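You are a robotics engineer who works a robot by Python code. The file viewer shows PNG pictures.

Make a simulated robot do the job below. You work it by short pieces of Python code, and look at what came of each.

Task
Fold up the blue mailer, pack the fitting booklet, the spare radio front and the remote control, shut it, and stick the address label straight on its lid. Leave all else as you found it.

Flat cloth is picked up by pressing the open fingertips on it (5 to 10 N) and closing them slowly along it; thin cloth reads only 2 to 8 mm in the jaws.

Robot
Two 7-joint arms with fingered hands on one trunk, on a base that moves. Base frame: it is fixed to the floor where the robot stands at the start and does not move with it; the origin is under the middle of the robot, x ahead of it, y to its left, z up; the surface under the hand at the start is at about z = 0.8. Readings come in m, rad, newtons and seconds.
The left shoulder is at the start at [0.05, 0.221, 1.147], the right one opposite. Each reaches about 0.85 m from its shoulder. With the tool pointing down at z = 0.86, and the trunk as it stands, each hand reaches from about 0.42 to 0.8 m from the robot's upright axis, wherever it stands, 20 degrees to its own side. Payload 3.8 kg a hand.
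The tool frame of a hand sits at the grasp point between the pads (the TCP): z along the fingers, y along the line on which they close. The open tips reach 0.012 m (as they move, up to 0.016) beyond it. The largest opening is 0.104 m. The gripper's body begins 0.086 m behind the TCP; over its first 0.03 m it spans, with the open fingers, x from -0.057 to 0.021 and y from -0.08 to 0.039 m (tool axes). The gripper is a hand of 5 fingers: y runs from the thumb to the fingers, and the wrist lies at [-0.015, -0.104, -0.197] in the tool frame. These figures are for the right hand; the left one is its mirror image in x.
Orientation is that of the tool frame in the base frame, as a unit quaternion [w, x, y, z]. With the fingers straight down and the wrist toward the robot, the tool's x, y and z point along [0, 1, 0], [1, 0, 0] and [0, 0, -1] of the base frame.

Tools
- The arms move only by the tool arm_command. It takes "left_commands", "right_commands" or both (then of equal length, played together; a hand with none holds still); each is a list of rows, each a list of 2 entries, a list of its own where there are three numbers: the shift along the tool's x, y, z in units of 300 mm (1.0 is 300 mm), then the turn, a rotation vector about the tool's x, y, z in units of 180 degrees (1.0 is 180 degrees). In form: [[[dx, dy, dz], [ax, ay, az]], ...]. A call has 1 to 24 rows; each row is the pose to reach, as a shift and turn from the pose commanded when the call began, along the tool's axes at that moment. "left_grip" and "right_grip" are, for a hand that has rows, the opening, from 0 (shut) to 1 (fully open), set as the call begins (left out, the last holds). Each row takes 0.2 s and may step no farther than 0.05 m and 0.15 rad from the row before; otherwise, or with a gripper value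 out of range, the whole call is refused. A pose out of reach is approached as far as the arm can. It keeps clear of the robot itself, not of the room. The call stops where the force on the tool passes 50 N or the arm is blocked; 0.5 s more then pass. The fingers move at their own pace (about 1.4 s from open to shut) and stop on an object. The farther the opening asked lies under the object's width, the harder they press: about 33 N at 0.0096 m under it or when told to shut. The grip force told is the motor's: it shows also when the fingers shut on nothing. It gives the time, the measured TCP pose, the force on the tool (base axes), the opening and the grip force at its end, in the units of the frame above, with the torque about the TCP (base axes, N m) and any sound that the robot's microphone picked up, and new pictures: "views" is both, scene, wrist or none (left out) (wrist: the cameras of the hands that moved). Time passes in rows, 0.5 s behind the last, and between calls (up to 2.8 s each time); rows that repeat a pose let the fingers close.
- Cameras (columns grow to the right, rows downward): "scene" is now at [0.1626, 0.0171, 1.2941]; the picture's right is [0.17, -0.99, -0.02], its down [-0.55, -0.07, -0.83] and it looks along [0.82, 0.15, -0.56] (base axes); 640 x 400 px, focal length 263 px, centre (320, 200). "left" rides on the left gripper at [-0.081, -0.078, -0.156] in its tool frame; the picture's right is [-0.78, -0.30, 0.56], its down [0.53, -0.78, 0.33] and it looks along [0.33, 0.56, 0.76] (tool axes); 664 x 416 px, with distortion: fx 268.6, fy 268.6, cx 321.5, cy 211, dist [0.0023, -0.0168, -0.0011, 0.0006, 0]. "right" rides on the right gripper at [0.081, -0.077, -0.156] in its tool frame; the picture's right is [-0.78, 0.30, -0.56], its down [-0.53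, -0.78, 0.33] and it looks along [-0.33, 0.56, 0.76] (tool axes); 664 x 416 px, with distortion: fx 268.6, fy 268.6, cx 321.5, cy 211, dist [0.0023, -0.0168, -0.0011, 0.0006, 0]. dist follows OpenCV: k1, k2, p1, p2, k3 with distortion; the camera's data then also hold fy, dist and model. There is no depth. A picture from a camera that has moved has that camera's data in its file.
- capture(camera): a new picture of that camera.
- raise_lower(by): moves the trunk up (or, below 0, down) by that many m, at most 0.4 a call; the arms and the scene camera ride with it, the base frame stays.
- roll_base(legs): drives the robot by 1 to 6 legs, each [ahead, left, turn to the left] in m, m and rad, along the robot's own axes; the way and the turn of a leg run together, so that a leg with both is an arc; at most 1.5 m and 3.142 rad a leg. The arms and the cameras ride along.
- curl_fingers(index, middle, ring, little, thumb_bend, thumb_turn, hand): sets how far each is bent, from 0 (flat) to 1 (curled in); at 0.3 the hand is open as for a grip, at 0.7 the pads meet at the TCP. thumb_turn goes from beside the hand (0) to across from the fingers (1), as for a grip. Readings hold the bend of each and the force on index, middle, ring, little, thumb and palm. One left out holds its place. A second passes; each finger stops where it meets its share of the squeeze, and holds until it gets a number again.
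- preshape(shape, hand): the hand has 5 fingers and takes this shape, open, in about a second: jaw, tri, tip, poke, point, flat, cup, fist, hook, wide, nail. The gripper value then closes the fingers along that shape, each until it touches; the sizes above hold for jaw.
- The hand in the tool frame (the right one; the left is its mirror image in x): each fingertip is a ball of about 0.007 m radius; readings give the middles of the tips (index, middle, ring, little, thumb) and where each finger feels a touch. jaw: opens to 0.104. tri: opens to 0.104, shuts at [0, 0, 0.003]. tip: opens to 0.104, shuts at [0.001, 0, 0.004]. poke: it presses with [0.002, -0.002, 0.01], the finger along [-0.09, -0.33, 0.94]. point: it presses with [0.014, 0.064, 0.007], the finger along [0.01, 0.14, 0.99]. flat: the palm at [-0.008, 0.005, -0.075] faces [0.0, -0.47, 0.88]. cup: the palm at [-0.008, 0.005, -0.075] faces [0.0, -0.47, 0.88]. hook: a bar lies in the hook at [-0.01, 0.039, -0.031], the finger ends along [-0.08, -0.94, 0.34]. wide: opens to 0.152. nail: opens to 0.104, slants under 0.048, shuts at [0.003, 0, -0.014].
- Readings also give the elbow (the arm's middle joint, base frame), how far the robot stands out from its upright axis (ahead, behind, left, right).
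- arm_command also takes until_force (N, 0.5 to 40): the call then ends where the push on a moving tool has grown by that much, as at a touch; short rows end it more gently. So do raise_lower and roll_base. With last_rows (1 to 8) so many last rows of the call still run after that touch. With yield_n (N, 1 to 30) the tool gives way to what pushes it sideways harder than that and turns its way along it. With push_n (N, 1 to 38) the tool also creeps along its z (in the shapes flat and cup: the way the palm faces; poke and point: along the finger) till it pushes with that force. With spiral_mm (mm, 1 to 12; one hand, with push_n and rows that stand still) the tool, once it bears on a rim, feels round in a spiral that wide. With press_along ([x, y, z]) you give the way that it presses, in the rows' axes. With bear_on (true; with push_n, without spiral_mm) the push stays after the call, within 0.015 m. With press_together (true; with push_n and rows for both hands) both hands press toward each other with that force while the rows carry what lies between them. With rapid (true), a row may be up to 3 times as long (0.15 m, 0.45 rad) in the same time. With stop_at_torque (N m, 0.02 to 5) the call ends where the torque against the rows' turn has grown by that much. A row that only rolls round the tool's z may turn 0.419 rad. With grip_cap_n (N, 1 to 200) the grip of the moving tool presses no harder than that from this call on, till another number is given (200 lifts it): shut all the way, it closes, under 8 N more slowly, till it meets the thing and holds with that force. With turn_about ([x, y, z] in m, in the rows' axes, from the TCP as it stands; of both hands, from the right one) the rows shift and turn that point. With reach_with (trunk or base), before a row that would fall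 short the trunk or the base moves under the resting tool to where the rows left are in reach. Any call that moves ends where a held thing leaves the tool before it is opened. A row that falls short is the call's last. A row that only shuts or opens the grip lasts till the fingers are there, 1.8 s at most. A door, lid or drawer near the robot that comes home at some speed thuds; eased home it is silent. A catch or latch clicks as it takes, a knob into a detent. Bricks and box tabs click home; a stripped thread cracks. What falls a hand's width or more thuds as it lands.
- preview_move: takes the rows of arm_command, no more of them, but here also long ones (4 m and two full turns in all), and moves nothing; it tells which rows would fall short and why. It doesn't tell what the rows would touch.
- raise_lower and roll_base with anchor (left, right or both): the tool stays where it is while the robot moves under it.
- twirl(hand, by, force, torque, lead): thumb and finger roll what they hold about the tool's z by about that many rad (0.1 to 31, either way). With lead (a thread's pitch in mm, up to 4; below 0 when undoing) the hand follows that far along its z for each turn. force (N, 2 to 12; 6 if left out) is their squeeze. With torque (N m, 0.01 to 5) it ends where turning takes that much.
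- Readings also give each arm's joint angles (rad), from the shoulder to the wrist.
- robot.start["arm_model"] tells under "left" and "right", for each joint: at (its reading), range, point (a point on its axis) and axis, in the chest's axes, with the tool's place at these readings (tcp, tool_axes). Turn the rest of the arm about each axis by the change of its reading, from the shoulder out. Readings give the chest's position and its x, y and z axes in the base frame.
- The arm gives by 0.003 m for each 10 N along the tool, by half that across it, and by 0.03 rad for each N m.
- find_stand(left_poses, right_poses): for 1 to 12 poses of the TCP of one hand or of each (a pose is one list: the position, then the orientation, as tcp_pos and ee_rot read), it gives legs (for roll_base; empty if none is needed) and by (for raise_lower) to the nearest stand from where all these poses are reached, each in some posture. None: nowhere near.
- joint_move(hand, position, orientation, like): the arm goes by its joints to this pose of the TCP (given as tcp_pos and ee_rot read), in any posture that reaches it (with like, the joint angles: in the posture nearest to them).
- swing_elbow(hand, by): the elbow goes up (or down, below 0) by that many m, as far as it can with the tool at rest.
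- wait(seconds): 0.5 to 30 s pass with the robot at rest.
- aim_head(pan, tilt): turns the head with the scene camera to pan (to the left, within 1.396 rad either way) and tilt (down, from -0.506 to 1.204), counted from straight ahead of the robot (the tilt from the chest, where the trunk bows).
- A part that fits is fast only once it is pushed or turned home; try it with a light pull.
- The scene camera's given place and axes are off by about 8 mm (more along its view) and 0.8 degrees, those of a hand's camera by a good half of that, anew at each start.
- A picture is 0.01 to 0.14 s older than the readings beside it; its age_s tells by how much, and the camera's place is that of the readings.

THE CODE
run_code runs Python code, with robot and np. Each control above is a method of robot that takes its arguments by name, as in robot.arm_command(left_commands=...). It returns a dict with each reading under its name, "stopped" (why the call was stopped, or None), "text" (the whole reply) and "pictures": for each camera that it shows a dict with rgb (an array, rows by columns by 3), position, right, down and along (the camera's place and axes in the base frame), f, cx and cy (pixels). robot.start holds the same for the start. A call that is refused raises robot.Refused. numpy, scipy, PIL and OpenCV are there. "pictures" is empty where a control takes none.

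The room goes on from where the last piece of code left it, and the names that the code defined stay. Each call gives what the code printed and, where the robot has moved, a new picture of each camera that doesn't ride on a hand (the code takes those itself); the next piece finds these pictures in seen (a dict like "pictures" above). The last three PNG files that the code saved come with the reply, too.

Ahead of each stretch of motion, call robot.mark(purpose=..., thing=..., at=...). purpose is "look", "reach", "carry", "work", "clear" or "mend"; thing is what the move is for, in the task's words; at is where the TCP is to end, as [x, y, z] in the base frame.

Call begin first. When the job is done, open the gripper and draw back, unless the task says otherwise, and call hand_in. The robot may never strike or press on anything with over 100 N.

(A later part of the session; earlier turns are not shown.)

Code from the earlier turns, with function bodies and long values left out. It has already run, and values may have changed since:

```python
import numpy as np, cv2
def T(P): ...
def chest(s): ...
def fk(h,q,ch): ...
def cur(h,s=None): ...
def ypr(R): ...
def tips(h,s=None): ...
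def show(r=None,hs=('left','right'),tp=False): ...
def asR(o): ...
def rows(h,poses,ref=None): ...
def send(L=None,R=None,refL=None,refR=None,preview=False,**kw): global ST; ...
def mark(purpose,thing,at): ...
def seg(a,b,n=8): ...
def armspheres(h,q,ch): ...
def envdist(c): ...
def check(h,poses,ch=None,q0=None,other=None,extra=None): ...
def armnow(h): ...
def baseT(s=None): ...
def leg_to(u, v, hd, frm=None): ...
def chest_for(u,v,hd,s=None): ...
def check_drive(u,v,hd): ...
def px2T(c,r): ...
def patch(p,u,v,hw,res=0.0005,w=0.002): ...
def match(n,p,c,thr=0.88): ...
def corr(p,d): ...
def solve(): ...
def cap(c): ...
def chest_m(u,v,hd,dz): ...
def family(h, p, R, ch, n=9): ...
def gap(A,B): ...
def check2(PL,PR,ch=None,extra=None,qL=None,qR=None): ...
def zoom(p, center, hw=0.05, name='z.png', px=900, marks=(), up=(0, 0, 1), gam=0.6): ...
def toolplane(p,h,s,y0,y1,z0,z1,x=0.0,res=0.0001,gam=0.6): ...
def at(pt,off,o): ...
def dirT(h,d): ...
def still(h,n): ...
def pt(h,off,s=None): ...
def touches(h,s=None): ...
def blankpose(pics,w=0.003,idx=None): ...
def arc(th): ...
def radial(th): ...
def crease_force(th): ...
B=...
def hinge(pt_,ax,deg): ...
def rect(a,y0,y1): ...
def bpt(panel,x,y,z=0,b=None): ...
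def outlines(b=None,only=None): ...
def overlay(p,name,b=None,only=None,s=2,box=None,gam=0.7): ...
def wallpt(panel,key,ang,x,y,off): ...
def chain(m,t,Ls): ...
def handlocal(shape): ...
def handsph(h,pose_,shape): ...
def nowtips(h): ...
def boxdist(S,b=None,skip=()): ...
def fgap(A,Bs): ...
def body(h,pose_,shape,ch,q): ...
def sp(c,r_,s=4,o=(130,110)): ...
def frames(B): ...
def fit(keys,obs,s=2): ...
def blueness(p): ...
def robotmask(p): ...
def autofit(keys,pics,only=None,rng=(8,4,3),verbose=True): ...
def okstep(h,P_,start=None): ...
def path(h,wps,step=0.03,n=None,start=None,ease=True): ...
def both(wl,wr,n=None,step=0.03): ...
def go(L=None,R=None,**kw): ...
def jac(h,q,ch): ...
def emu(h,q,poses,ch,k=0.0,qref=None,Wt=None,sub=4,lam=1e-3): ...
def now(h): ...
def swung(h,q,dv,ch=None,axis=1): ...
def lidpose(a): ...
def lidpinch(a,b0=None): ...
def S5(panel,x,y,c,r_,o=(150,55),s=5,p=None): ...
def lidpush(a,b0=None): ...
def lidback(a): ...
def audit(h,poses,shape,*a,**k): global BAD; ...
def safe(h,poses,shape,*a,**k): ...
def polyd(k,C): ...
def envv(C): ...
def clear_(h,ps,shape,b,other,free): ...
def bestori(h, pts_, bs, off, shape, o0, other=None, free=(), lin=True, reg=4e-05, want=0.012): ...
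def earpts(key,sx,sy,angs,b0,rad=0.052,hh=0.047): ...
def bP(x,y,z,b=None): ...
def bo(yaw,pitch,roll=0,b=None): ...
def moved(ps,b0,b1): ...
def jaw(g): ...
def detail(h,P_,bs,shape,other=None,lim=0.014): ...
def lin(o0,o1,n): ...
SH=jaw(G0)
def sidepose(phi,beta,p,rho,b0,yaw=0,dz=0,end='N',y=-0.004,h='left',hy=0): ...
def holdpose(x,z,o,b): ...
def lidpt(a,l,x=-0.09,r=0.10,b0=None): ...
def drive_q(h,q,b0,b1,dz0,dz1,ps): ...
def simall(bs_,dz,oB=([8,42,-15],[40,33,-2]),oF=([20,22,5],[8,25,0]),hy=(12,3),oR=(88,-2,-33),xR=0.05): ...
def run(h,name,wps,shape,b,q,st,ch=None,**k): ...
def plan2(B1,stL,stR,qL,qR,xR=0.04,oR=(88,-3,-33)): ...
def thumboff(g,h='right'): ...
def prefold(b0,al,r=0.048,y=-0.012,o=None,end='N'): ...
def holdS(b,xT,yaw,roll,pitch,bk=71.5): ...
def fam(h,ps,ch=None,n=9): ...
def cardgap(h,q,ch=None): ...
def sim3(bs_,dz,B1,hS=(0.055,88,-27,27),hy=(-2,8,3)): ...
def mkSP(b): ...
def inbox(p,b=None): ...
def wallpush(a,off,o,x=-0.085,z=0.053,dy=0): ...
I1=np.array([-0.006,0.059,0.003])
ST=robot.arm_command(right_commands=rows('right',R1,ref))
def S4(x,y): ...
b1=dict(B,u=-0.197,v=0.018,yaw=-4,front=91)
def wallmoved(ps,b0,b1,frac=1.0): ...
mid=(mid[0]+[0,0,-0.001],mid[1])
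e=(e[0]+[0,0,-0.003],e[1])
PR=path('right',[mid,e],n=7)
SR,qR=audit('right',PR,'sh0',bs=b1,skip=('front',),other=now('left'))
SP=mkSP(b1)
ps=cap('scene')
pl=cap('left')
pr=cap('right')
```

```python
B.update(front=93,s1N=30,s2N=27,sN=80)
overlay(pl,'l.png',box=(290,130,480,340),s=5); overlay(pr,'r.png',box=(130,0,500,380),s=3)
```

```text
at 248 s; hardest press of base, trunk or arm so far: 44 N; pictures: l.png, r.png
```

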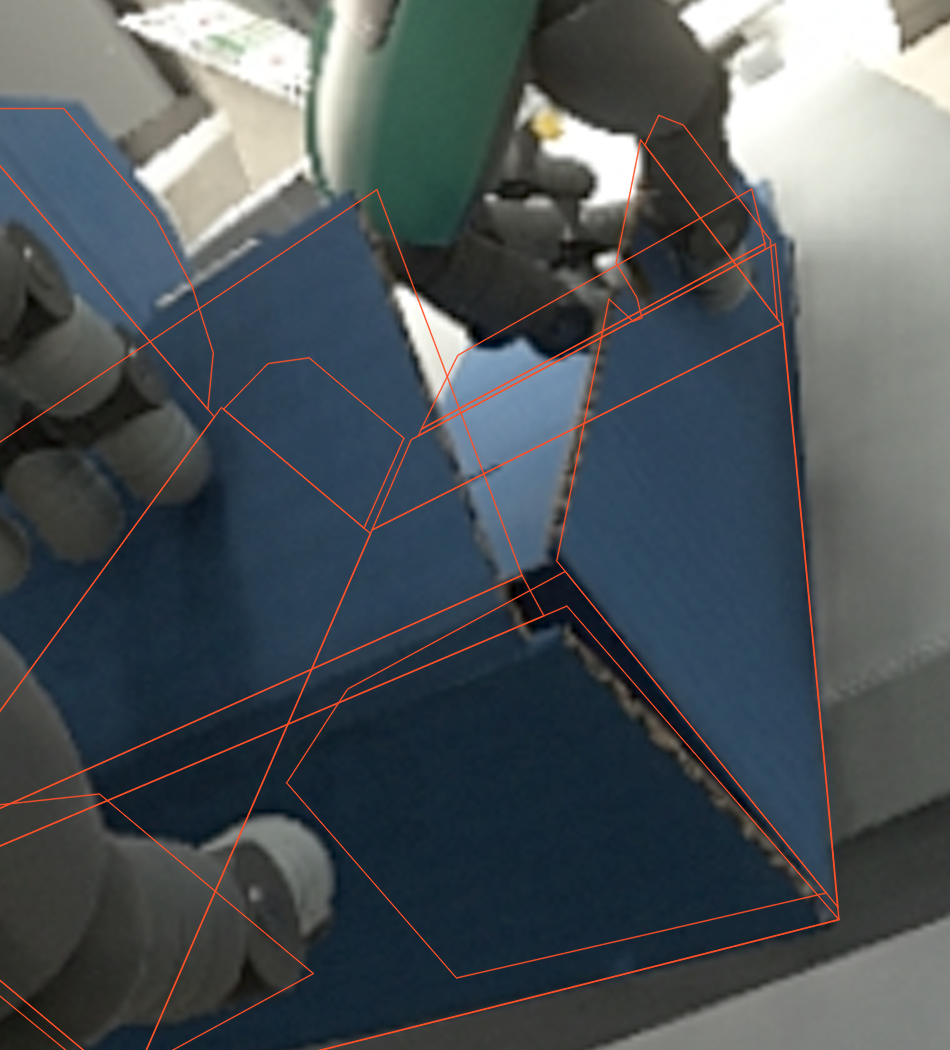

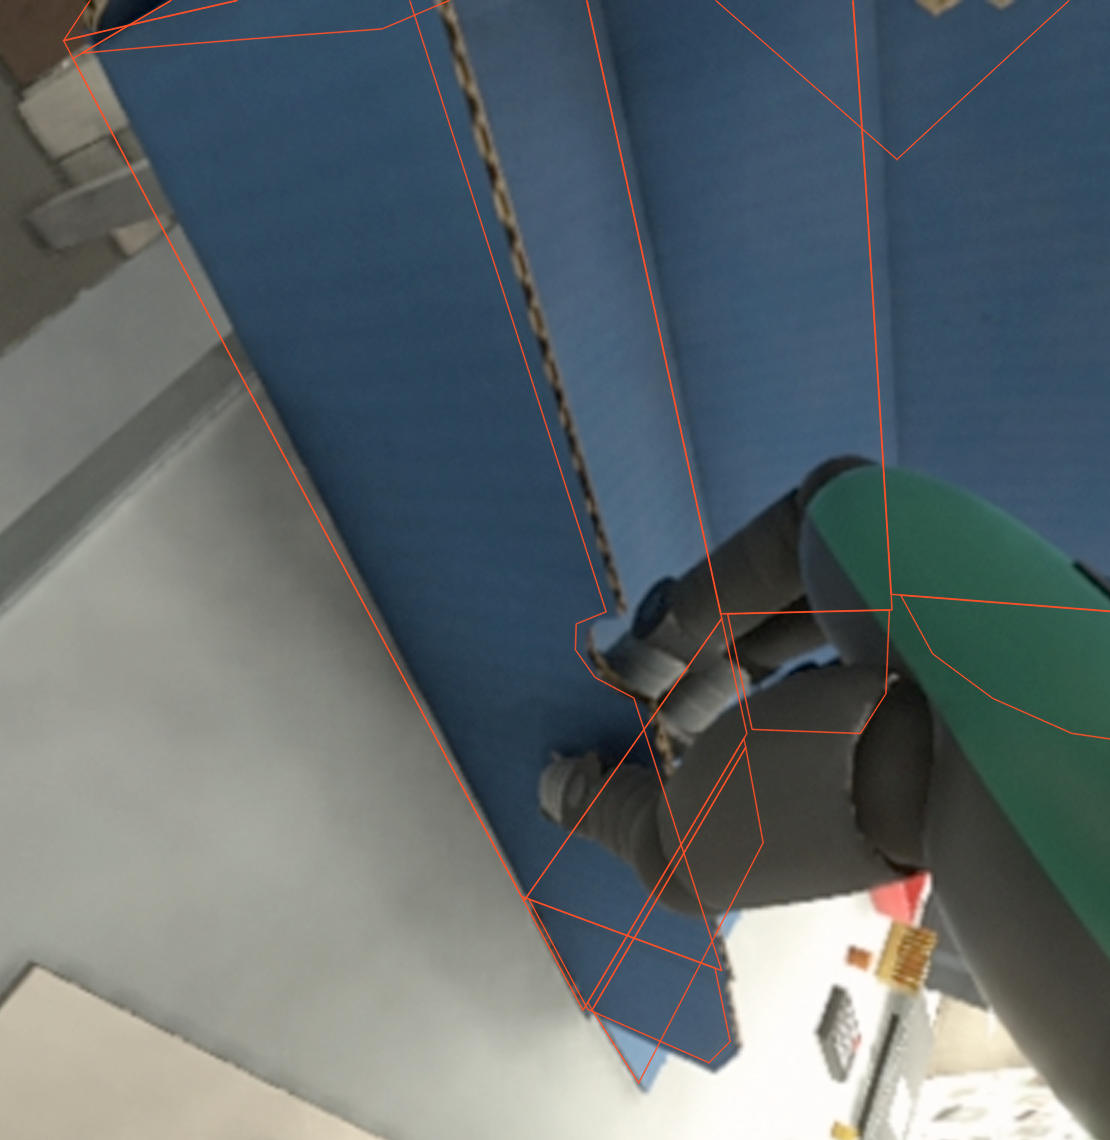

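```python
B.update(front=94,s1N=27,s2N=24,sN=77,yaw=-11.3,v=0.0205)
autofit(['u','v','yaw','front','back','lid','sN','s1N'],[ps,pl,pr],rng=(4,3,2))
print([inbox(p).round(4) for p in tips('right')])
print([inbox(p).round(4) for p in tips('left')])
overlay(pl,'l.png',box=(130,100,480,360),s=3); overlay(pr,'r.png',box=(130,0,660,380),s=2)
SP=mkSP(B)
for p,b in SP[6:]: print(p[0].round(4),ypr(p[1]),b['sN'],b['s1N']*2)
PL=path('left',[p for p,b in SP[7:]],n=14)
S,q=audit('left',PL,SH,bs=B,skip=('sN','s1N','s2N'),other=now('right'))
```

```text
{'u': -0.1906, 'v': 0.0187, 'yaw': -11.3, 'front': 96.7, 'back': 74.2, 'lid': 12.4, 'sN': 74.4, 's1N': 31.2} n [139, 148, 19] med 0.43
[array([ 0.0349, -0.0655,  0.0405]), array([ 0.0485, -0.0621,  0.0502]), array([ 0.0614, -0.0634,  0.0631]), array([ 0.0667, -0.0541,  0.0797]), array([ 0.0407, -0.0758,  0.0462])]
[array([-0.1168, -0.0276,  0.1107]), array([-0.1208, -0.0111,  0.1114]), array([-0.1265,  0.0048,  0.1142]), array([-0.1387,  0.0182,  0.1234]), array([-0.1643, -0.0322,  0.0659])]
[-0.3135  0.0335  0.0957] [-3.5 60.   0. ] 90 25.0
[-0.3001  0.0307  0.092 ] [-4.5 50.   0. ] 90 48.0
[-0.2927  0.0291  0.0852] [-5.6 35.   0. ] 90 70.0
[-0.2885  0.0285  0.0743] [-6.5 26.   0. ] 90 90.0
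[-0.2862  0.0285  0.0614] [-7.4 17.   0. ] 90 110.0
[-0.2844  0.0286  0.0449] [-8.3  5.   0. ] 90 130.0
left err 0.000 {'eFN': (0.008, 'thumbtip', 7), 'eBN': (0.013, 'thumbtip', 13), 'other': (0.017, 'f0', 'mcp', 12)} min|j6| 0.35 limit j4 0.56 q [ 1.05  0.6  -1.31  1.6   0.68 -0.85  0.63]
at 248 s; hardest press of base, trunk or arm so far: 44 N; pictures: l.png, r.png
```

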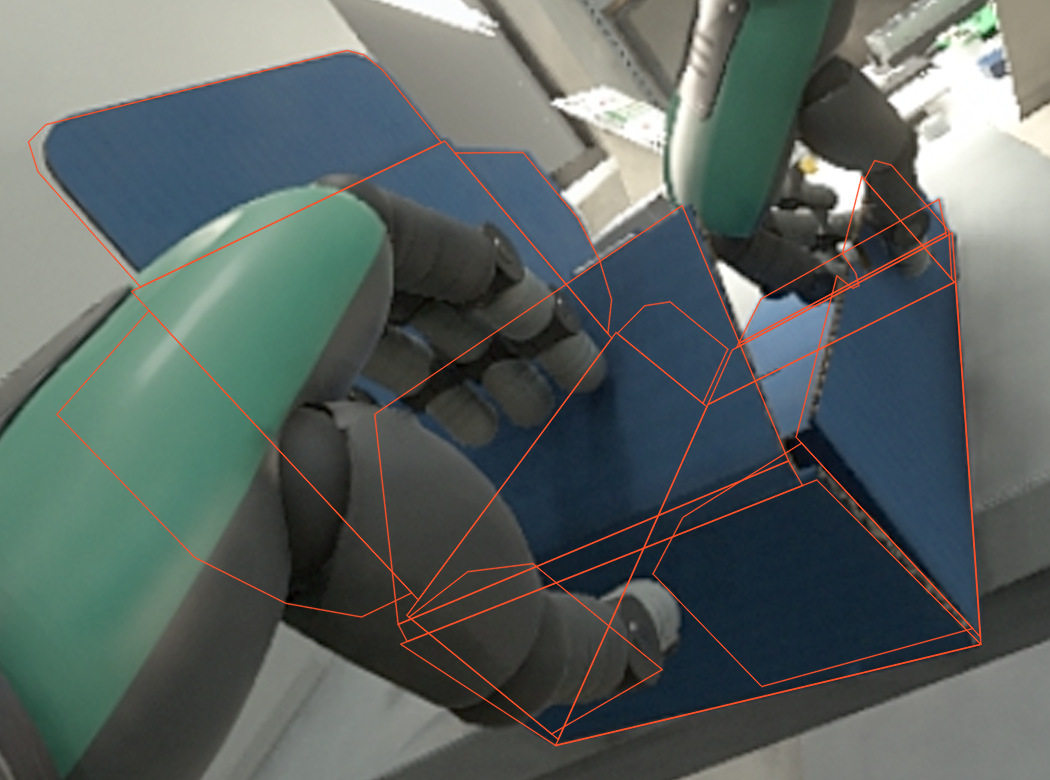

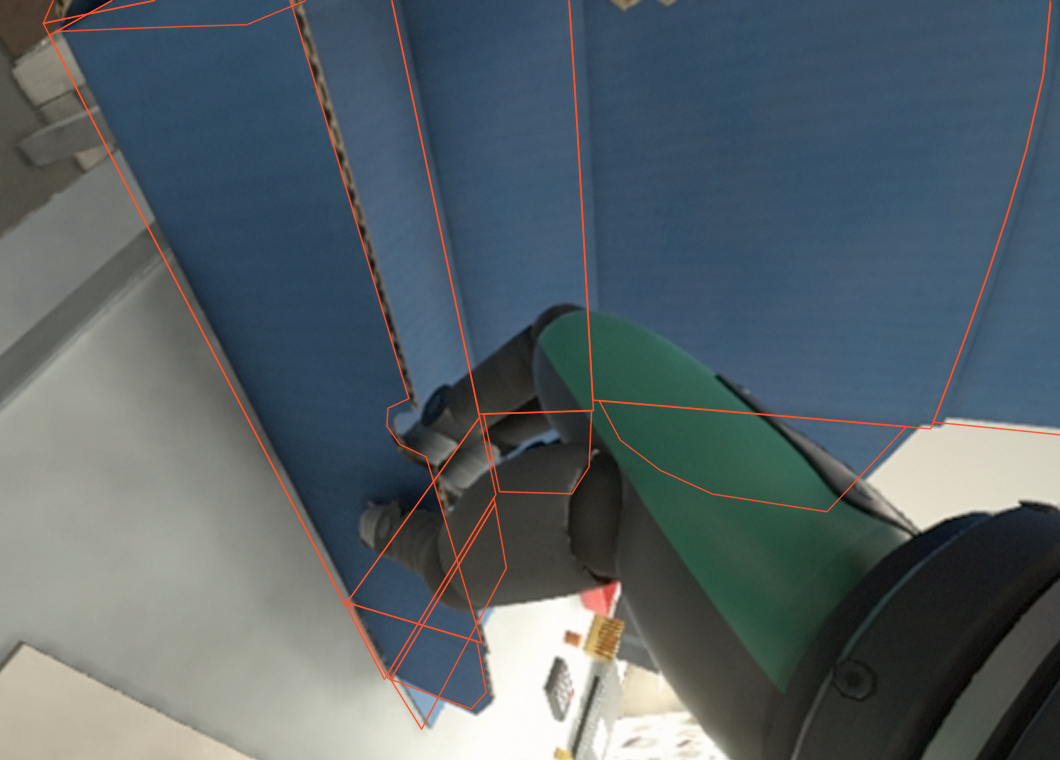

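```python
wl=[sidepose(a,b_,p,r,B,yaw=y_)[0] for a,b_,p,r,y_ in [(88,62,42,0.045,9),(90,80,33,0.045,6),(90,105,22,0.047,4)]]
pr0,Rr0=cur('right')
ey=frames(B)['base'][:3,1]
PL=path('left',wl,n=10)
eR=(pr0-0.003*ey+[0,0,-0.001],Rr0)
PR=path('right',[eR],n=3);PR=PR+[PR[-1]]*7
safe('left',PL,SH,bs=B,skip=('sN','s1N','s2N'),other=now('right'))
mark('work','blue mailer: roll the inner side wall over',wl[-1][0])
go(L=PL,R=PR,until_force=12)
show(tp=True)
ps=cap('scene'); pl=cap('left'); pr=cap('right')
print([inbox(p).round(4) for p in tips('left')])
B.update(sN=90,s1N=52,s2N=52,front=91)
overlay(ps,'s.png',box=(200,20,480,260),s=4); overlay(pl,'l.png'); overlay(pr,'r.png')
```

```text
left err 0.000 {'eFN': (0.006, 'thumbtip', 6), 'other': (0.026, 'f0', 'mcp', 8)} min|j6| 0.52 limit j4 0.54 q [ 0.81  0.69 -1.14  1.77  0.25 -0.67  0.83]
t 250.8 stopped: stopped in row 8 (left hand): the force on the tool changed by as much as was asked; the commanded pose now lies on the row's line, as far along as the tool got []
  left [-0.2894  0.0295  0.0853] [-5.3 32.6  0. ] F [-3.4  0.4  2.5] gap 0.0501 ff [0.0, 3.5, 0.1, 0.0, 0.4, 0.0] elb [-0.77  0.22  0.21] [('left_touch', [None, [0.0076, 0.0324, 0.0121], None, None, [-0.001, -0.0263, 0.0068]])]
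   tips [[-0.261, 0.0205, 0.0987], [-0.2585, 0.0372, 0.0996], [-0.2587, 0.0542, 0.1024], [-0.2637, 0.0707, 0.1132], [-0.3158, 0.0326, 0.0649]] bend [0.51, 0.5, 0.5, 0.51, 0.51, 1.0]
  right [-0.1652 -0.0606  0.0501] [ 98.3 -13.2 -30.9] F [ 0.1 -1.6  1.9] gap 0.0 ff [20.9, 5.6, 2.6, 0.0, 29.3, 0.1] elb [-0.44 -0.4   0.25] [('right_touch', [[0.0073, 0.0028, 0.0052], [-0.009, -0.0024, 0.0024], [-0.0256, -0.0068, -0.0003], None, [-0.0001, -0.0019, 0.003]])]
   tips [[-0.1687, -0.0545, 0.0426], [-0.1548, -0.0557, 0.0526], [-0.1423, -0.0592, 0.0648], [-0.1355, -0.0517, 0.0822], [-0.1644, -0.0667, 0.0496]] bend [0.69, 0.71, 0.72, 0.72, 0.7, 1.0]
[array([-0.0693, -0.012 ,  0.0972]), array([-0.0702,  0.0049,  0.0981]), array([-0.0738,  0.0215,  0.1009]), array([-0.0818,  0.0366,  0.1117]), array([-0.1254, -0.0109,  0.0634])]
at 251 s; hardest press of base, trunk or arm so far: 44 N; pictures: scene, s.png, l.png, r.png
```

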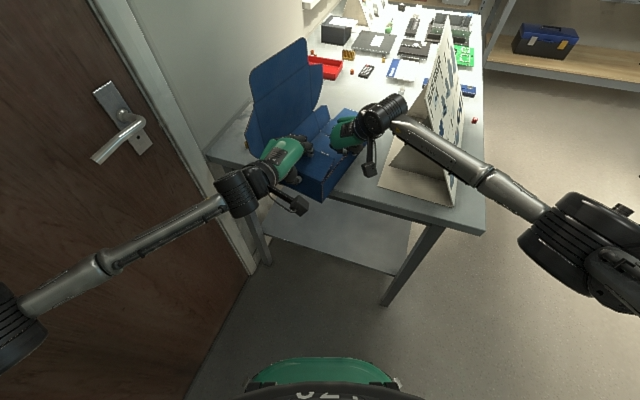

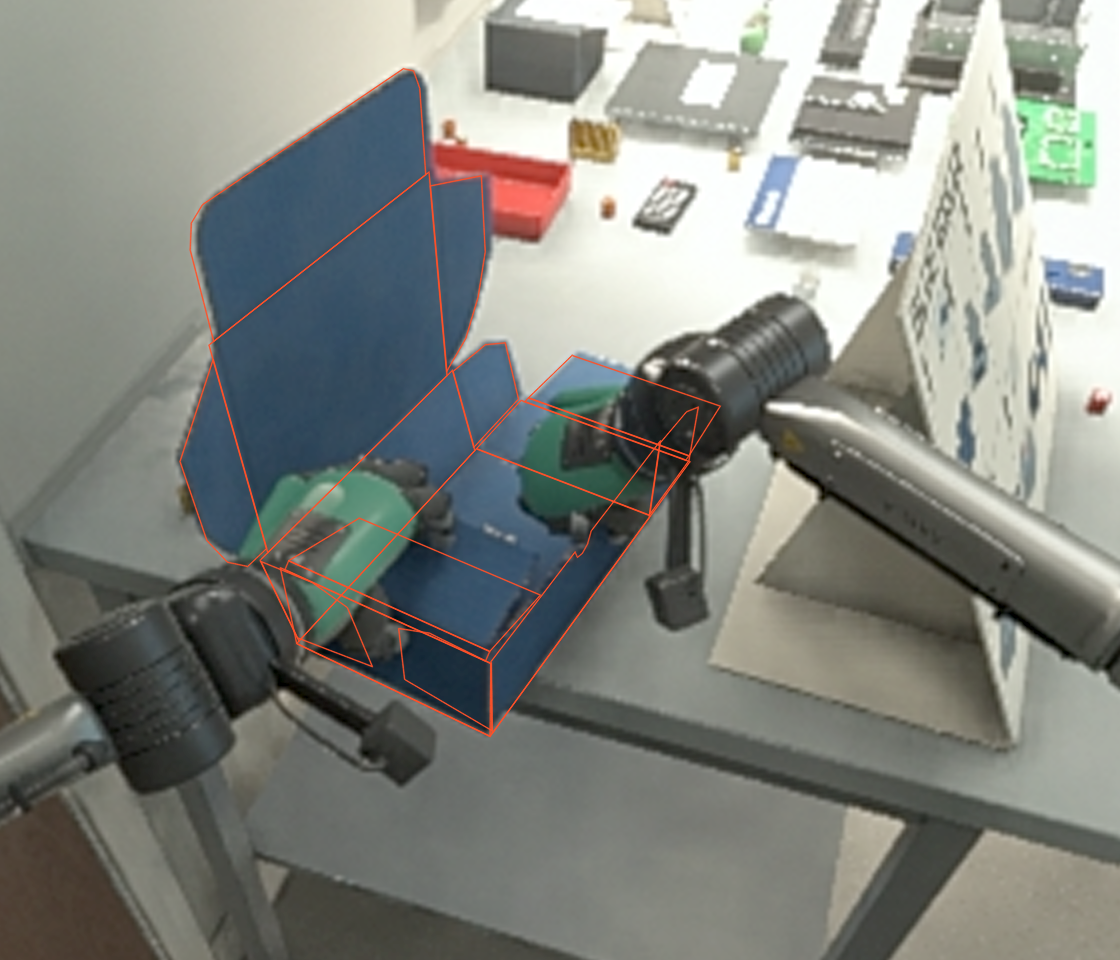

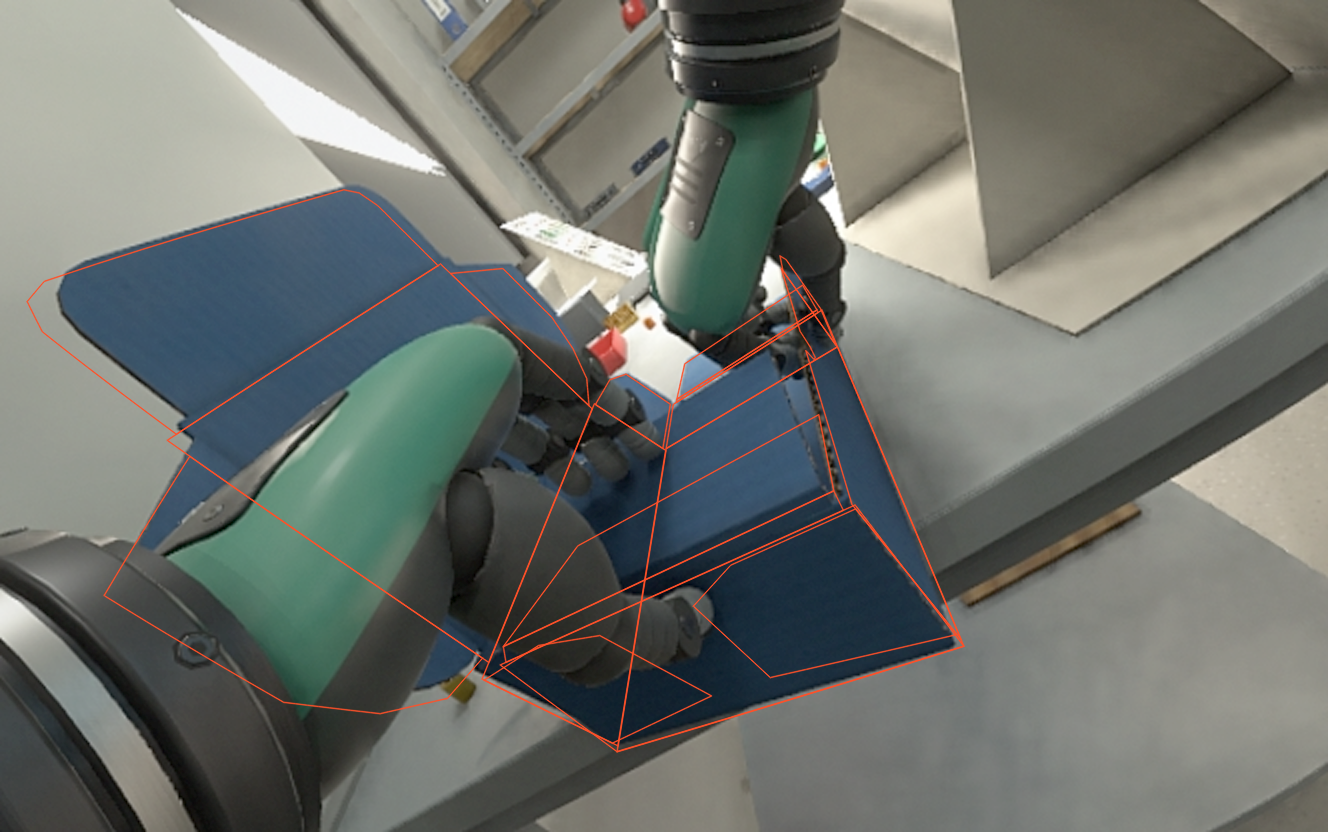

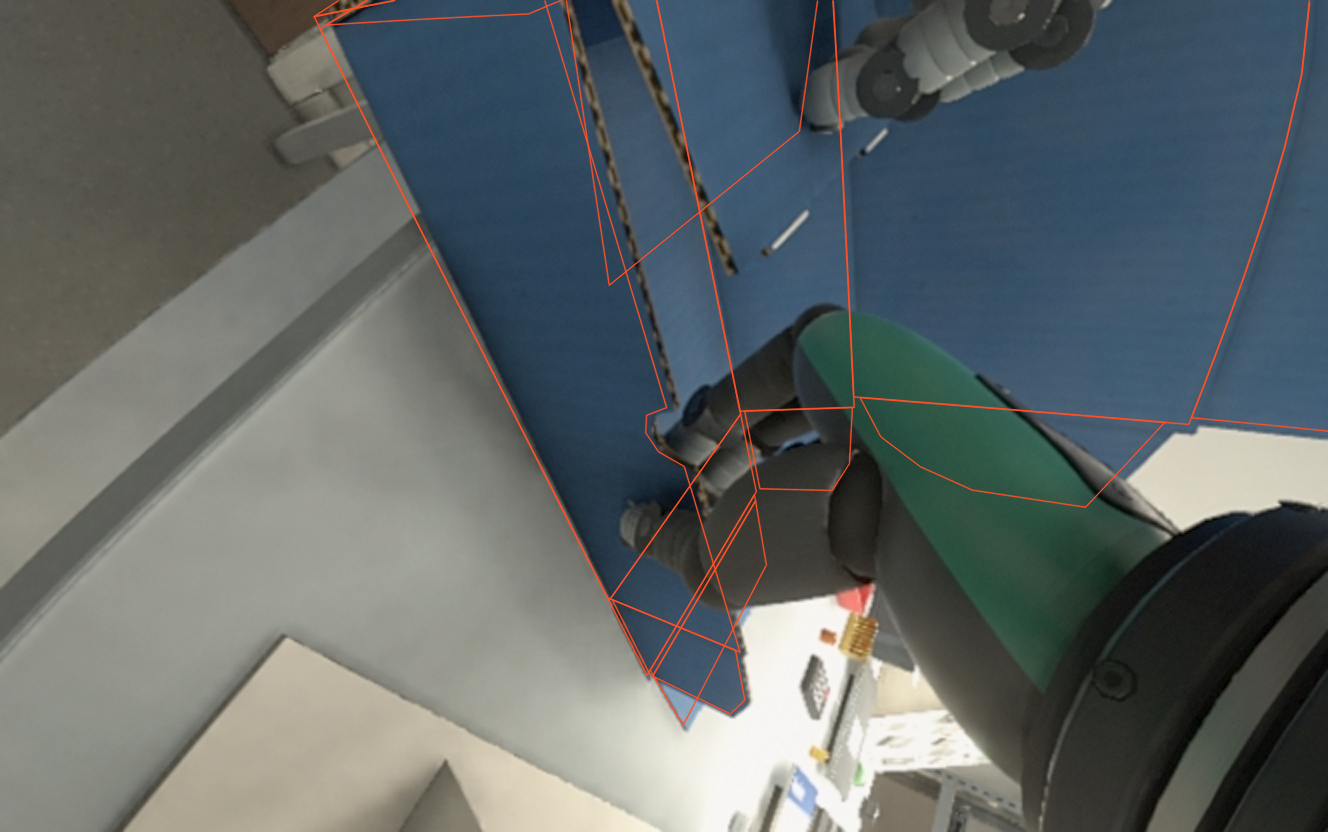

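```python
B.update(sN=90,s1N=37,s2N=37,front=92)
autofit(['u','v','yaw','front','back','lid'],[ps,pl,pr],only=('base','front','back','lid','tuck','eFF','eBF','wF','sF'),rng=(4,3,2))
overlay(pl,'l.png',box=(340,150,500,340),s=6); overlay(pr,'r.png',box=(140,0,460,160),s=4); overlay(ps,'s.png',box=(250,120,360,210),s=9)
```

```text
{'u': -0.1881, 'v': 0.0199, 'yaw': -12.0, 'front': 89.7, 'back': 74.8, 'lid': 12.9} n [98, 109, 71] med 0.51
at 251 s; hardest press of base, trunk or arm so far: 44 N; pictures: l.png, r.png, s.png
```

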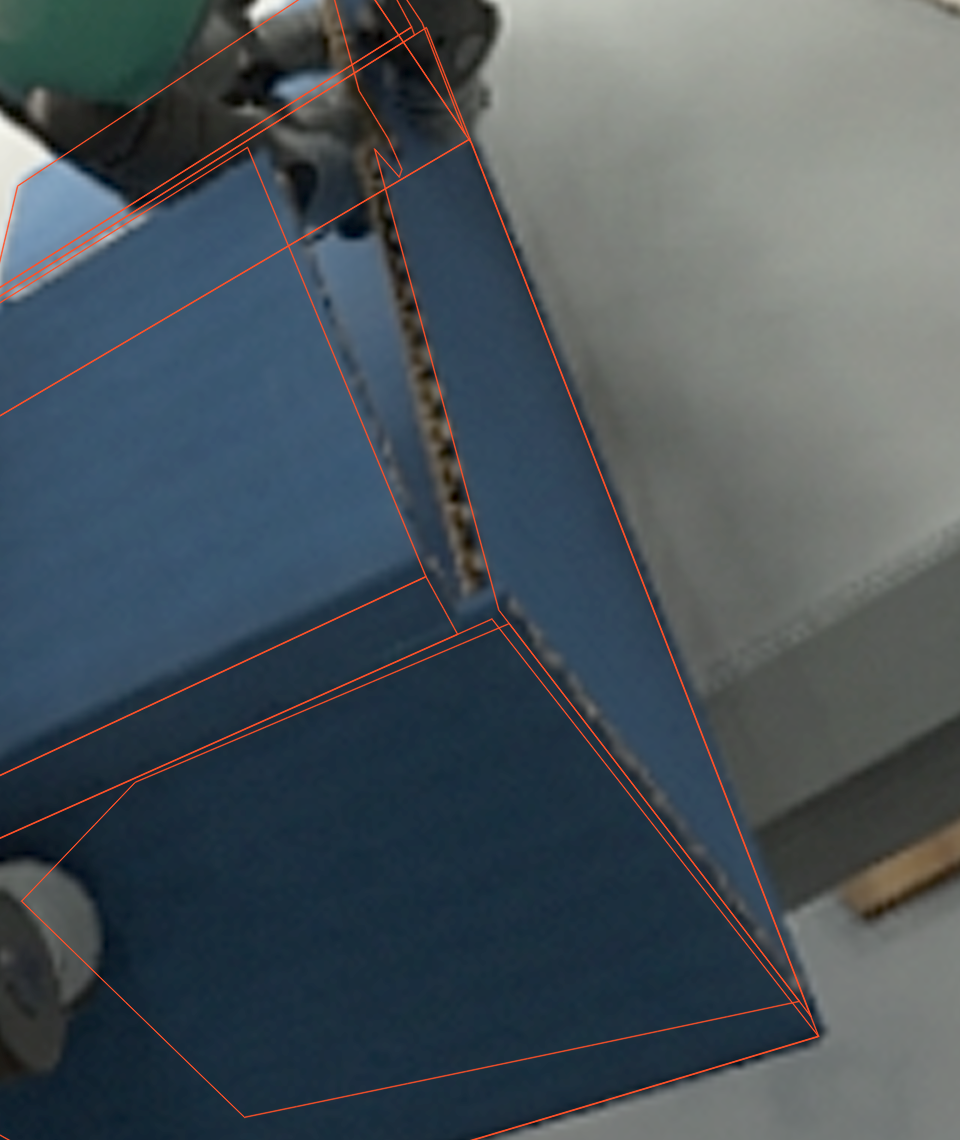

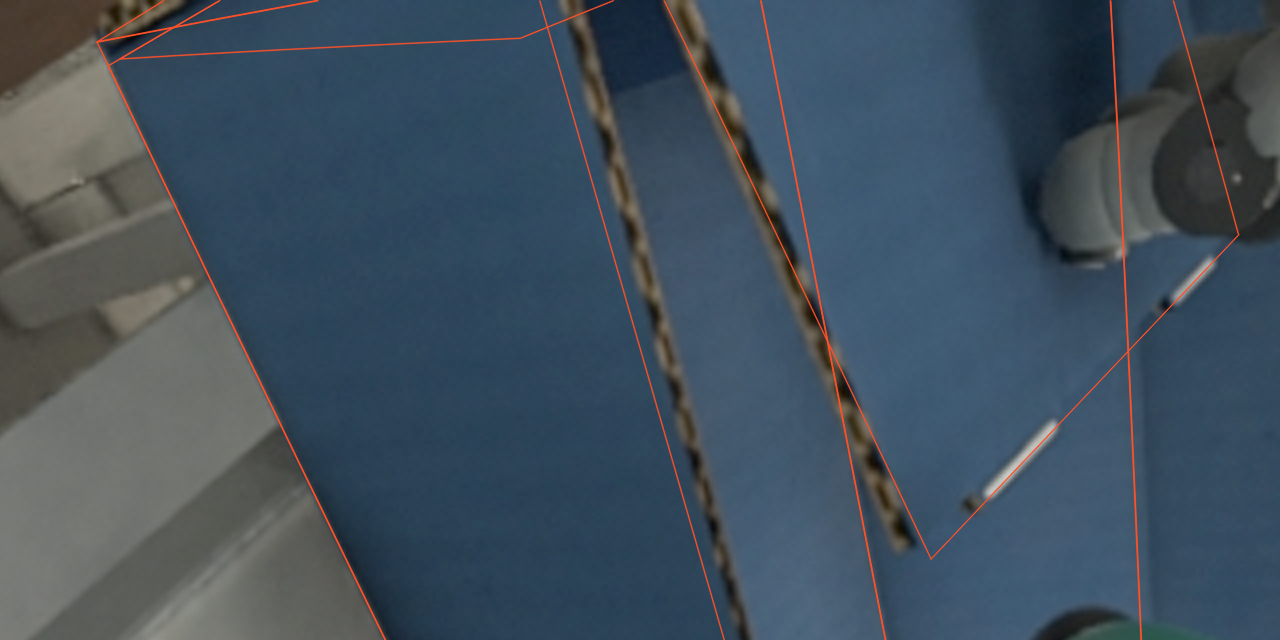

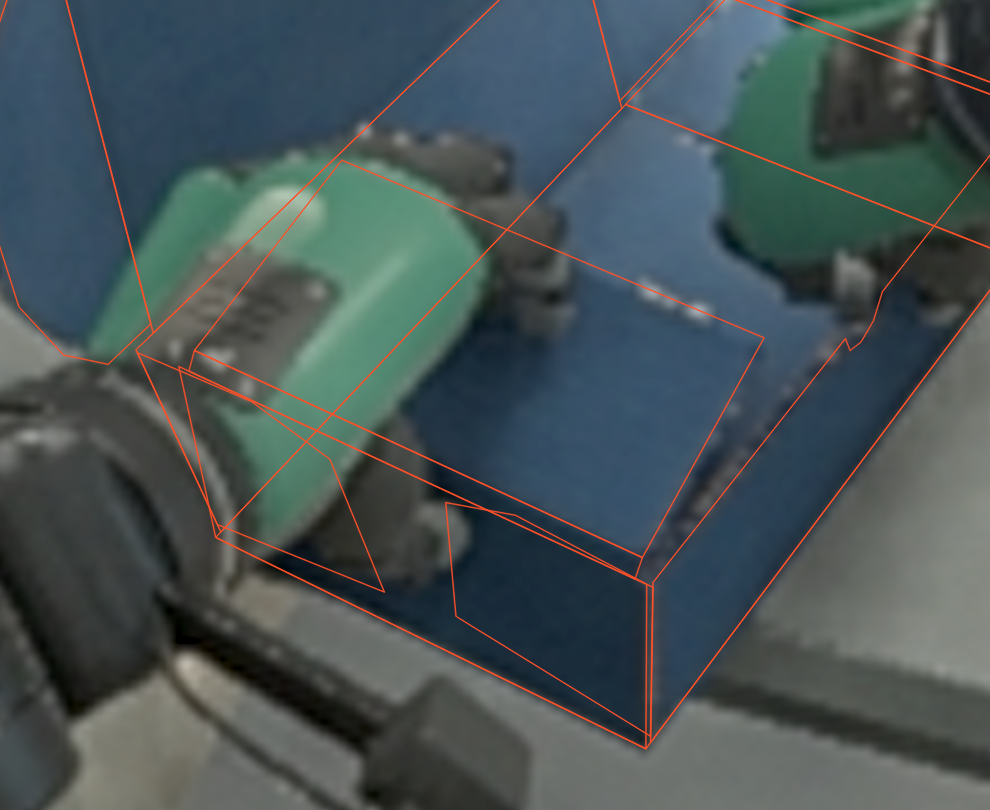

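```python
B.update(front=91.5,sN=90,s1N=38,s2N=38,eBN=90,eFN=95)
Bs=dict(B,sN=82,s1N=33,s2N=33,eBN=85)
IH=np.array([-0.006,0.032,0.004])
def wp2(a,off,o,x,z,dy=0,b0=None):
    b=dict(b0 or Bs,back=a,lid=min(B['lid'],float(np.interp(a,[87,95],[13,-5]))));return at(bpt('back',x,0.075+z,-0.009,b)+np.array(frames(b)['base'][:3,1])*dy,off,bo(*o)),b
qL=np.array(ST['left_joint angles'])
for off,sh,nm in ((IH,SH,'half'),(I1,'jaw','open')):
  for o in [(16,44,-25),(10,44,-25),(5,50,-20),(0,55,-15),(10,60,-20),(0,45,-20),(0,70,-15)]:
    for x in (-0.096,-0.08):
      out=[]
      for a in (75,95):
        p,b=wp2(a,off,o,x,0.052);S=handsph('left',p,sh);D=boxdist(S,b)
        out.append({k:v for k,v in D.items() if v[0]<0.01 and not(k=='back' and v[1]=='f0tip')})
        out.append('tab%.3f'%min(envdist(c)['table']-r for c,r,n in S))
      P_=path('left',[p]);Q=emu('left',qL,P_,chest(ST));el=T(fk('left',Q[-1],chest(ST))[2][3])
      print(nm,o,x,out,el.round(2))
```

```text
'wN': (0.004, 'f0')}, 'tab0.031', {'lid': (0.007, 'f0tip'), 's2N': (0.009, 'f0'), 'wN': (0.009, 'f0')}, 'tab0.036'] [-0.82  0.18  0.16]
half (10, 44, -25) -0.08 [{'base': (-0.0, 'thumbtip'), 'back': (0.0, 'thumbtip'), 'lid': (0.002, 'f0'), 'eBN': (0.0, 'thumbtip'), 'sN': (-0.003, 'thumbtip'), 'wN': (0.005, 'f0')}, 'tab0.022', {'base': (0.003, 'thumbtip'), 'lid': (0.007, 'f0tip'), 'eBN': (-0.001, 'thumbtip'), 'sN': (-0.004, 'thumbtip')}, 'tab0.027'] [-0.81  0.18  0.16]
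half (5, 50, -20) -0.096 [{'back': (0.0, 'f0'), 'lid': (0.0, 'f0'), 'eBN': (0.007, 'f0'), 'wN': (0.002, 'f0')}, 'tab0.032', {'lid': (0.006, 'f0tip'), 's2N': (0.007, 'f0'), 'wN': (0.007, 'f0')}, 'tab0.037'] [-0.82  0.16  0.15]
half (5, 50, -20) -0.08 [{'base': (-0.001, 'thumbtip'), 'back': (0.0, 'f0'), 'lid': (0.0, 'f0'), 'eBN': (0.0, 'thumbtip'), 'sN': (-0.001, 'thumbtip'), 'wN': (0.003, 'f0')}, 'tab0.017', {'base': (-0.003, 'thumbtip'), 'lid': (0.006, 'f0tip'), 'eBN': (-0.003, 'thumbtip'), 'sN': (-0.006, 'thumbtip'), 's2N': (0.008, 'f0')}, 'tab0.021'] [-0.8   0.16  0.15]
half (0, 55, -15) -0.096 [{'back': (-0.001, 'f0'), 'lid': (-0.001, 'f0'), 'eBN': (0.005, 'f0'), 'wN': (0.0, 'f0')}, 'tab0.028', {'base': (0.008, 'thumbtip'), 'lid': (0.005, 'f0'), 'sN': (0.007, 'thumbtip'), 's2N': (0.005, 'f0'), 'wN': (0.005, 'f0')}, 'tab0.031'] [-0.81  0.15  0.15]
half (0, 55, -15) -0.08 [{'base': (0.005, 'thumbtip'), 'back': (-0.001, 'f0'), 'lid': (-0.001, 'f0'), 'eBN': (0.006, 'thumbtip'), 'sN': (0.005, 'thumbtip'), 'wN': (0.001, 'f0')}, 'tab0.012', {'base': (-0.008, 'thumbtip'), 'back': (-0.005, 'thumbtip'), 'lid': (0.005, 'f0'), 'eBN': (-0.005, 'thumbtip'), 'sN': (-0.008, 'thumbtip'), 's2N': (0.006, 'f0'), 'wN': (0.007, 'f0')}, 'tab0.016'] [-0.8   0.15  0.15]
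half (10, 60, -20) -0.096 [{'base': (0.002, 'thumbtip'), 'back': (-0.001, 'f0'), 'lid': (-0.001, 'f0'), 'eBN': (0.003, 'f0'), 'sN': (0.002, 'thumbtip'), 'wN': (-0.0, 'f0')}, 'tab0.023', {'base': (0.0, 'thumbtip'), 'lid': (0.005, 'f0'), 'eBN': (0.002, 'thumbtip'), 'sN': (0.0, 'thumbtip'), 's1N': (0.006, 'f0'), 's2N': (0.003, 'f0'), 'wN': (0.005, 'f0')}, 'tab0.026'] [-0.81  0.05  0.12]
half (10, 60, -20) -0.08 [{'base': (-0.003, 'thumbtip'), 'back': (-0.003, 'thumbtip'), 'lid': (-0.002, 'f0'), 'eBN': (0.0, 'thumbtip'), 'sN': (-0.001, 'thumbtip'), 'wN': (-0.002, 'f0')}, 'tab0.007', {'base': (-0.008, 'thumbtip'), 'lid': (0.004, 'f0'), 'eBN': (-0.004, 'thumbtip'), 'sN': (-0.004, 'thumbtip'), 's1N': (0.006, 'f0'), 's2N': (0.003, 'f0'), 'wN': (0.004, 'f0')}, 'tab0.011'] [-0.8   0.05  0.12]
half (0, 45, -20) -0.096 [{'lid': (0.001, 'f0'), 'eBN': (0.009, 'f0'), 'wN': (0.003, 'f0')}, 'tab0.034', {'lid': (0.006, 'f0tip'), 's2N': (0.008, 'f0'), 'wN': (0.008, 'f0')}, 'tab0.039'] [-0.8   0.22  0.2 ]
half (0, 45, -20) -0.08 [{'base': (0.006, 'thumbtip'), 'lid': (0.001, 'f0'), 'eBN': (0.007, 'thumbtip'), 'sN': (0.006, 'thumbtip'), 'wN': (0.006, 'f0')}, 'tab0.021', {'base': (0.003, 'thumbtip'), 'lid': (0.006, 'f0tip'), 'eBN': (0.002, 'thumbtip'), 'sN': (-0.001, 'thumbtip')}, 'tab0.026'] [-0.79  0.21  0.2 ]
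half (0, 70, -15) -0.096 [{'base': (0.008, 'thumbtip'), 'back': (-0.002, 'f0'), 'lid': (-0.002, 'f0'), 'eBN': (0.001, 'f0'), 'sN': (0.008, 'thumbtip'), 'wN': (-0.0, 'f0')}, 'tab0.014', {'base': (-0.002, 'thumbtip'), 'back': (0.001, 'thumbtip'), 'lid': (0.004, 'f0'), 'eBN': (0.001, 'thumbtip'), 'sN': (-0.002, 'thumbtip'), 's1N': (0.004, 'f0'), 's2N': (0.003, 'f0'), 'wN': (0.004, 'f0')}, 'tab0.017'] [-0.78  0.08  0.13]
half (0, 70, -15) -0.08 [{'base': (0.007, 'thumbtip'), 'back': (-0.002, 'f0'), 'lid': (-0.002, 'f0'), 'eBN': (0.006, 'f0'), 'sN': (0.009, 'thumbtip'), 'wN': (-0.0, 'f0')}, 'tab-0.002', {'base': (-0.002, 'thumbtip'), 'back': (-0.001, 'thumbtip'), 'lid': (0.004, 'f0'), 'eBN': (0.003, 'thumbtip'), 'sN': (0.0, 'thumbtip'), 's1N': (0.003, 'f0'), 's2N': (0.003, 'f0'), 'wN': (0.006, 'f0')}, 'tab0.002'] [-0.76  0.08  0.13]
open (16, 44, -25) -0.096 [{'back': (-0.002, 'f0'), 'lid': (-0.002, 'f0'), 'eBN': (-0.0, 'f0'), 'wN': (-0.0, 'f0')}, 'tab0.031', {'lid': (0.004, 'f0'), 'eBN': (0.004, 'f0'), 'sN': (0.002, 'f0'), 's1N': (0.002, 'f0'), 's2N': (0.001, 'f0'), 'wN': (0.004, 'f0')}, 'tab0.036'] [-0.85  0.13  0.14]
open (16, 44, -25) -0.08 [{'back': (-0.002, 'f0'), 'lid': (-0.003, 'f0'), 'eBN': (0.003, 'f0'), 'wN': (-0.003, 'f0')}, 'tab0.031', {'lid': (0.003, 'f0'), 'eBN': (0.009, 'f0'), 'sN': (0.005, 'f0'), 's1N': (0.001, 'f0'), 's2N': (-0.001, 'f0'), 'wN': (0.003, 'f0')}, 'tab0.035'] [-0.83  0.13  0.14]
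open (10, 44, -25) -0.096 [{'back': (-0.001, 'f0'), 'lid': (-0.001, 'f0'), 'eBN': (0.001, 'f0'), 'wN': (0.001, 'f0')}, 'tab0.031', {'lid': (0.005, 'f0'), 'eBN': (0.006, 'f0'), 'sN': (0.003, 'f0'), 's1N': (0.004, 'f0'), 's2N': (0.003, 'f0'), 'wN': (0.005, 'f0')}, 'tab0.035'] [-0.84  0.16  0.16]
open (10, 44, -25) -0.08 [{'back': (-0.001, 'f0'), 'lid': (-0.001, 'f0'), 'eBN': (0.005, 'f0'), 'wN': (-0.0, 'f0')}, 'tab0.031', {'lid': (0.005, 'f0'), 'sN': (0.006, 'f0'), 's1N': (0.004, 'f0'), 's2N': (0.003, 'f0'), 'wN': (0.006, 'f0')}, 'tab0.035'] [-0.82  0.16  0.15]
open (5, 50, -20) -0.096 [{'back': (-0.002, 'f0'), 'lid': (-0.001, 'f0'), 'eBN': (-0.0, 'f0'), 'wN': (0.001, 'f0')}, 'tab0.033', {'lid': (0.004, 'f0'), 'eBN': (0.005, 'f0'), 'sN': (0.001, 'f0'), 's1N': (0.003, 'f0'), 's2N': (0.002, 'f0'), 'wN': (0.005, 'f0')}, 'tab0.038'] [-0.83  0.15  0.15]
open (5, 50, -20) -0.08 [{'back': (-0.002, 'f0'), 'lid': (-0.002, 'f0'), 'eBN': (0.003, 'f0'), 'wN': (-0.002, 'f0')}, 'tab0.033', {'lid': (0.004, 'f0'), 'eBN': (0.008, 'f0'), 'sN': (0.003, 'f0'), 's1N': (0.002, 'f0'), 's2N': (0.002, 'f0'), 'wN': (0.004, 'f0')}, 'tab0.038'] [-0.82  0.14  0.15]
open (0, 55, -15) -0.096 [{'back': (-0.002, 'f0'), 'lid': (-0.0, 'f0'), 'eBN': (-0.001, 'f0'), 'wN': (0.002, 'f0')}, 'tab0.036', {'lid': (0.004, 'f0'), 'eBN': (0.004, 'f0'), 'sN': (-0.0, 'f0'), 's1N': (0.002, 'f0'), 's2N': (0.002, 'f0'), 'wN': (0.005, 'f0')}, 'tab0.041'] [-0.82  0.14  0.14]
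open (0, 55, -15) -0.08 [{'back': (-0.002, 'f0'), 'lid': (-0.002, 'f0'), 'eBN': (0.001, 'f0'), 'wN': (-0.002, 'f0')}, 'tab0.036', {'lid': (0.004, 'f0'), 'eBN': (0.007, 'f0'), 'sN': (0.001, 'f0'), 's1N': (0.003, 'f0'), 's2N': (0.002, 'f0'), 'wN': (0.004, 'f0')}, 'tab0.041'] [-0.8   0.14  0.14]
open (10, 60, -20) -0.096 [{'back': (-0.003, 'f0'), 'lid': (-0.0, 'f0'), 'eBN': (-0.003, 'f0'), 'wN': (0.002, 'f0')}, 'tab0.033', {'lid': (0.003, 'f0'), 'eBN': (0.001, 'f0'), 'sN': (-0.005, 'f0'), 's1N': (-0.002, 'f0'), 's2N': (-0.0, 'f0'), 'wN': (0.004, 'f0')}, 'tab0.038'] [-0.82  0.04  0.12]
open (10, 60, -20) -0.08 [{'back': (-0.006, 'f0'), 'lid': (-0.006, 'f0'), 'eBN': (-0.004, 'f0'), 'sN': (0.007, 'f0'), 'wN': (-0.003, 'f0')}, 'tab0.033', {'back': (0.0, 'f0'), 'lid': (0.0, 'f0'), 'eBN': (0.001, 'f0'), 'sN': (-0.003, 'f0'), 's1N': (-0.003, 'f0'), 's2N': (-0.003, 'f0'), 'wN': (0.0, 'f0')}, 'tab0.038'] [-0.8   0.04  0.12]
open (0, 45, -20) -0.096 [{'back': (-0.0, 'f0'), 'lid': (-0.0, 'f0'), 'eBN': (0.002, 'f0'), 'wN': (0.001, 'f0')}, 'tab0.033', {'lid': (0.005, 'f0'), 'eBN': (0.007, 'f0'), 'sN': (0.005, 'f0'), 's1N': (0.006, 'f0'), 's2N': (0.005, 'f0'), 'wN': (0.006, 'f0')}, 'tab0.038'] [-0.82  0.21  0.18]
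open (0, 45, -20) -0.08 [{'back': (-0.0, 'f0'), 'lid': (-0.0, 'f0'), 'eBN': (0.007, 'f0'), 'wN': (0.002, 'f0')}, 'tab0.033', {'lid': (0.005, 'f0'), 'sN': (0.009, 'f0'), 's1N': (0.008, 'f0'), 's2N': (0.006, 'f0'), 'wN': (0.008, 'f0')}, 'tab0.038'] [-0.8   0.2   0.18]
open (0, 70, -15) -0.096 [{'back': (-0.002, 'f0'), 'lid': (0.003, 'f0'), 'eBN': (-0.002, 'f0'), 'wN': (0.006, 'f0')}, 'tab0.035', {'lid': (0.005, 'f0'), 'eBN': (0.002, 'f0'), 'sN': (-0.004, 'f0'), 's1N': (0.001, 'f0'), 's2N': (0.005, 'f0'), 'wN': (0.007, 'f0')}, 'tab0.040'] [-0.77  0.07  0.13]
open (0, 70, -15) -0.08 [{'back': (-0.003, 'f0'), 'lid': (-0.001, 'f0'), 'eBN': (-0.001, 'f0'), 'wN': (0.002, 'f0')}, 'tab0.025', {'lid': (0.003, 'f0'), 'eBN': (0.002, 'f0'), 'sN': (-0.004, 'f0'), 's1N': (-0.0, 'f0'), 's2N': (0.002, 'f0'), 'wN': (0.004, 'f0')}, 'tab0.025'] [-0.76  0.07  0.13]
at 251 s; hardest press of base, trunk or arm so far: 44 N; pictures: none, as the robot has not moved
```

```python
oW=(8,44,-25);xW=-0.098;zW=0.052
def LP(x,y,z,o,off=IH,b=None): return at(bP(x,y,z,b),off,bo(*o,b=b))
w1=sidepose(80,55,45,0.043,B,yaw=8,dz=0.003)[0]
print(inbox(w1[0]+w1[1]@IH))
wl=[w1,LP(-0.155,0.01,0.098,(8,45,-5)),LP(-0.172,0.065,0.066,(8,44,-17)),LP(-0.15,0.108,0.052,oW),wp2(75,IH,oW,xW,zW,dy=0.006)[0]]
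PA=path('left',wl,step=0.025)
PB=path('left',[wp2(a,IH,oW,xW,zW)[0] for a in (76,86,96)],n=5,start=PA[-1])
print(len(PA))
detail('left',PA,[Bs]*len(PA),SH)
S,q=audit('left',PA+PB,SH,bs=Bs,skip=('back','lid','s2N','sN','s1N','eBN','wN'),other=now('right'))
Q=emu('left',qL,PA+PB,chest(ST));print([T(fk('left',q_,chest(ST))[2][3]).round(2).tolist() for q_ in Q[::2]])
send(L=PA+PB,preview=True);
```

```text
[-0.10168098 -0.01288486  0.11455053]
13
0 {'eFN': (0.012, 'thumbtip'), 'sN': (-0.007, 'thumbtip'), 's1N': (-0.006, 'thumbtip'), 's2N': (-0.008, 'f1tip')}
1 {'sN': (0.0, 'thumbtip'), 's1N': (0.0, 'thumbtip'), 's2N': (0.001, 'f0tip')}
2 {'sN': (0.011, 'thumbtip'), 's1N': (0.011, 'thumbtip'), 's2N': (0.011, 'f0tip')}
3 {}
4 {}
5 {}
6 {}
7 {}
8 {}
9 {}
10 {}
11 {'back': (0.012, 'f0tip'), 'eBN': (0.012, 'f0tip')}
12 {'back': (0.006, 'f0tip'), 'lid': (0.008, 'f0tip'), 'eBN': (0.012, 'f0'), 'wN': (0.009, 'f0')}
left err 0.000 {'eFN': (0.012, 'thumbtip', 0), 'other': (0.043, 'f0tip', 'mcp', 0)} min|j6| 0.04 limit j4 0.51 q [ 0.27  0.59 -0.56  1.52 -0.53  0.05  1.57]
[[-0.78, 0.22, 0.21], [-0.82, 0.2, 0.18], [-0.87, 0.2, 0.18], [-0.9, 0.19, 0.18], [-0.89, 0.19, 0.18], [-0.85, 0.2, 0.18], [-0.82, 0.19, 0.17], [-0.82, 0.19, 0.17], [-0.82, 0.19, 0.17]]
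every row is in reach
left fingertips at the last pose, as now bent (base frame): [[0.524, 0.236, 0.853], [0.534, 0.248, 0.847], [0.541, 0.262, 0.842], [0.545, 0.282, 0.844], [0.478, 0.252, 0.81]]
at 251 s; hardest press of base, trunk or arm so far: 44 N; pictures: scene
```

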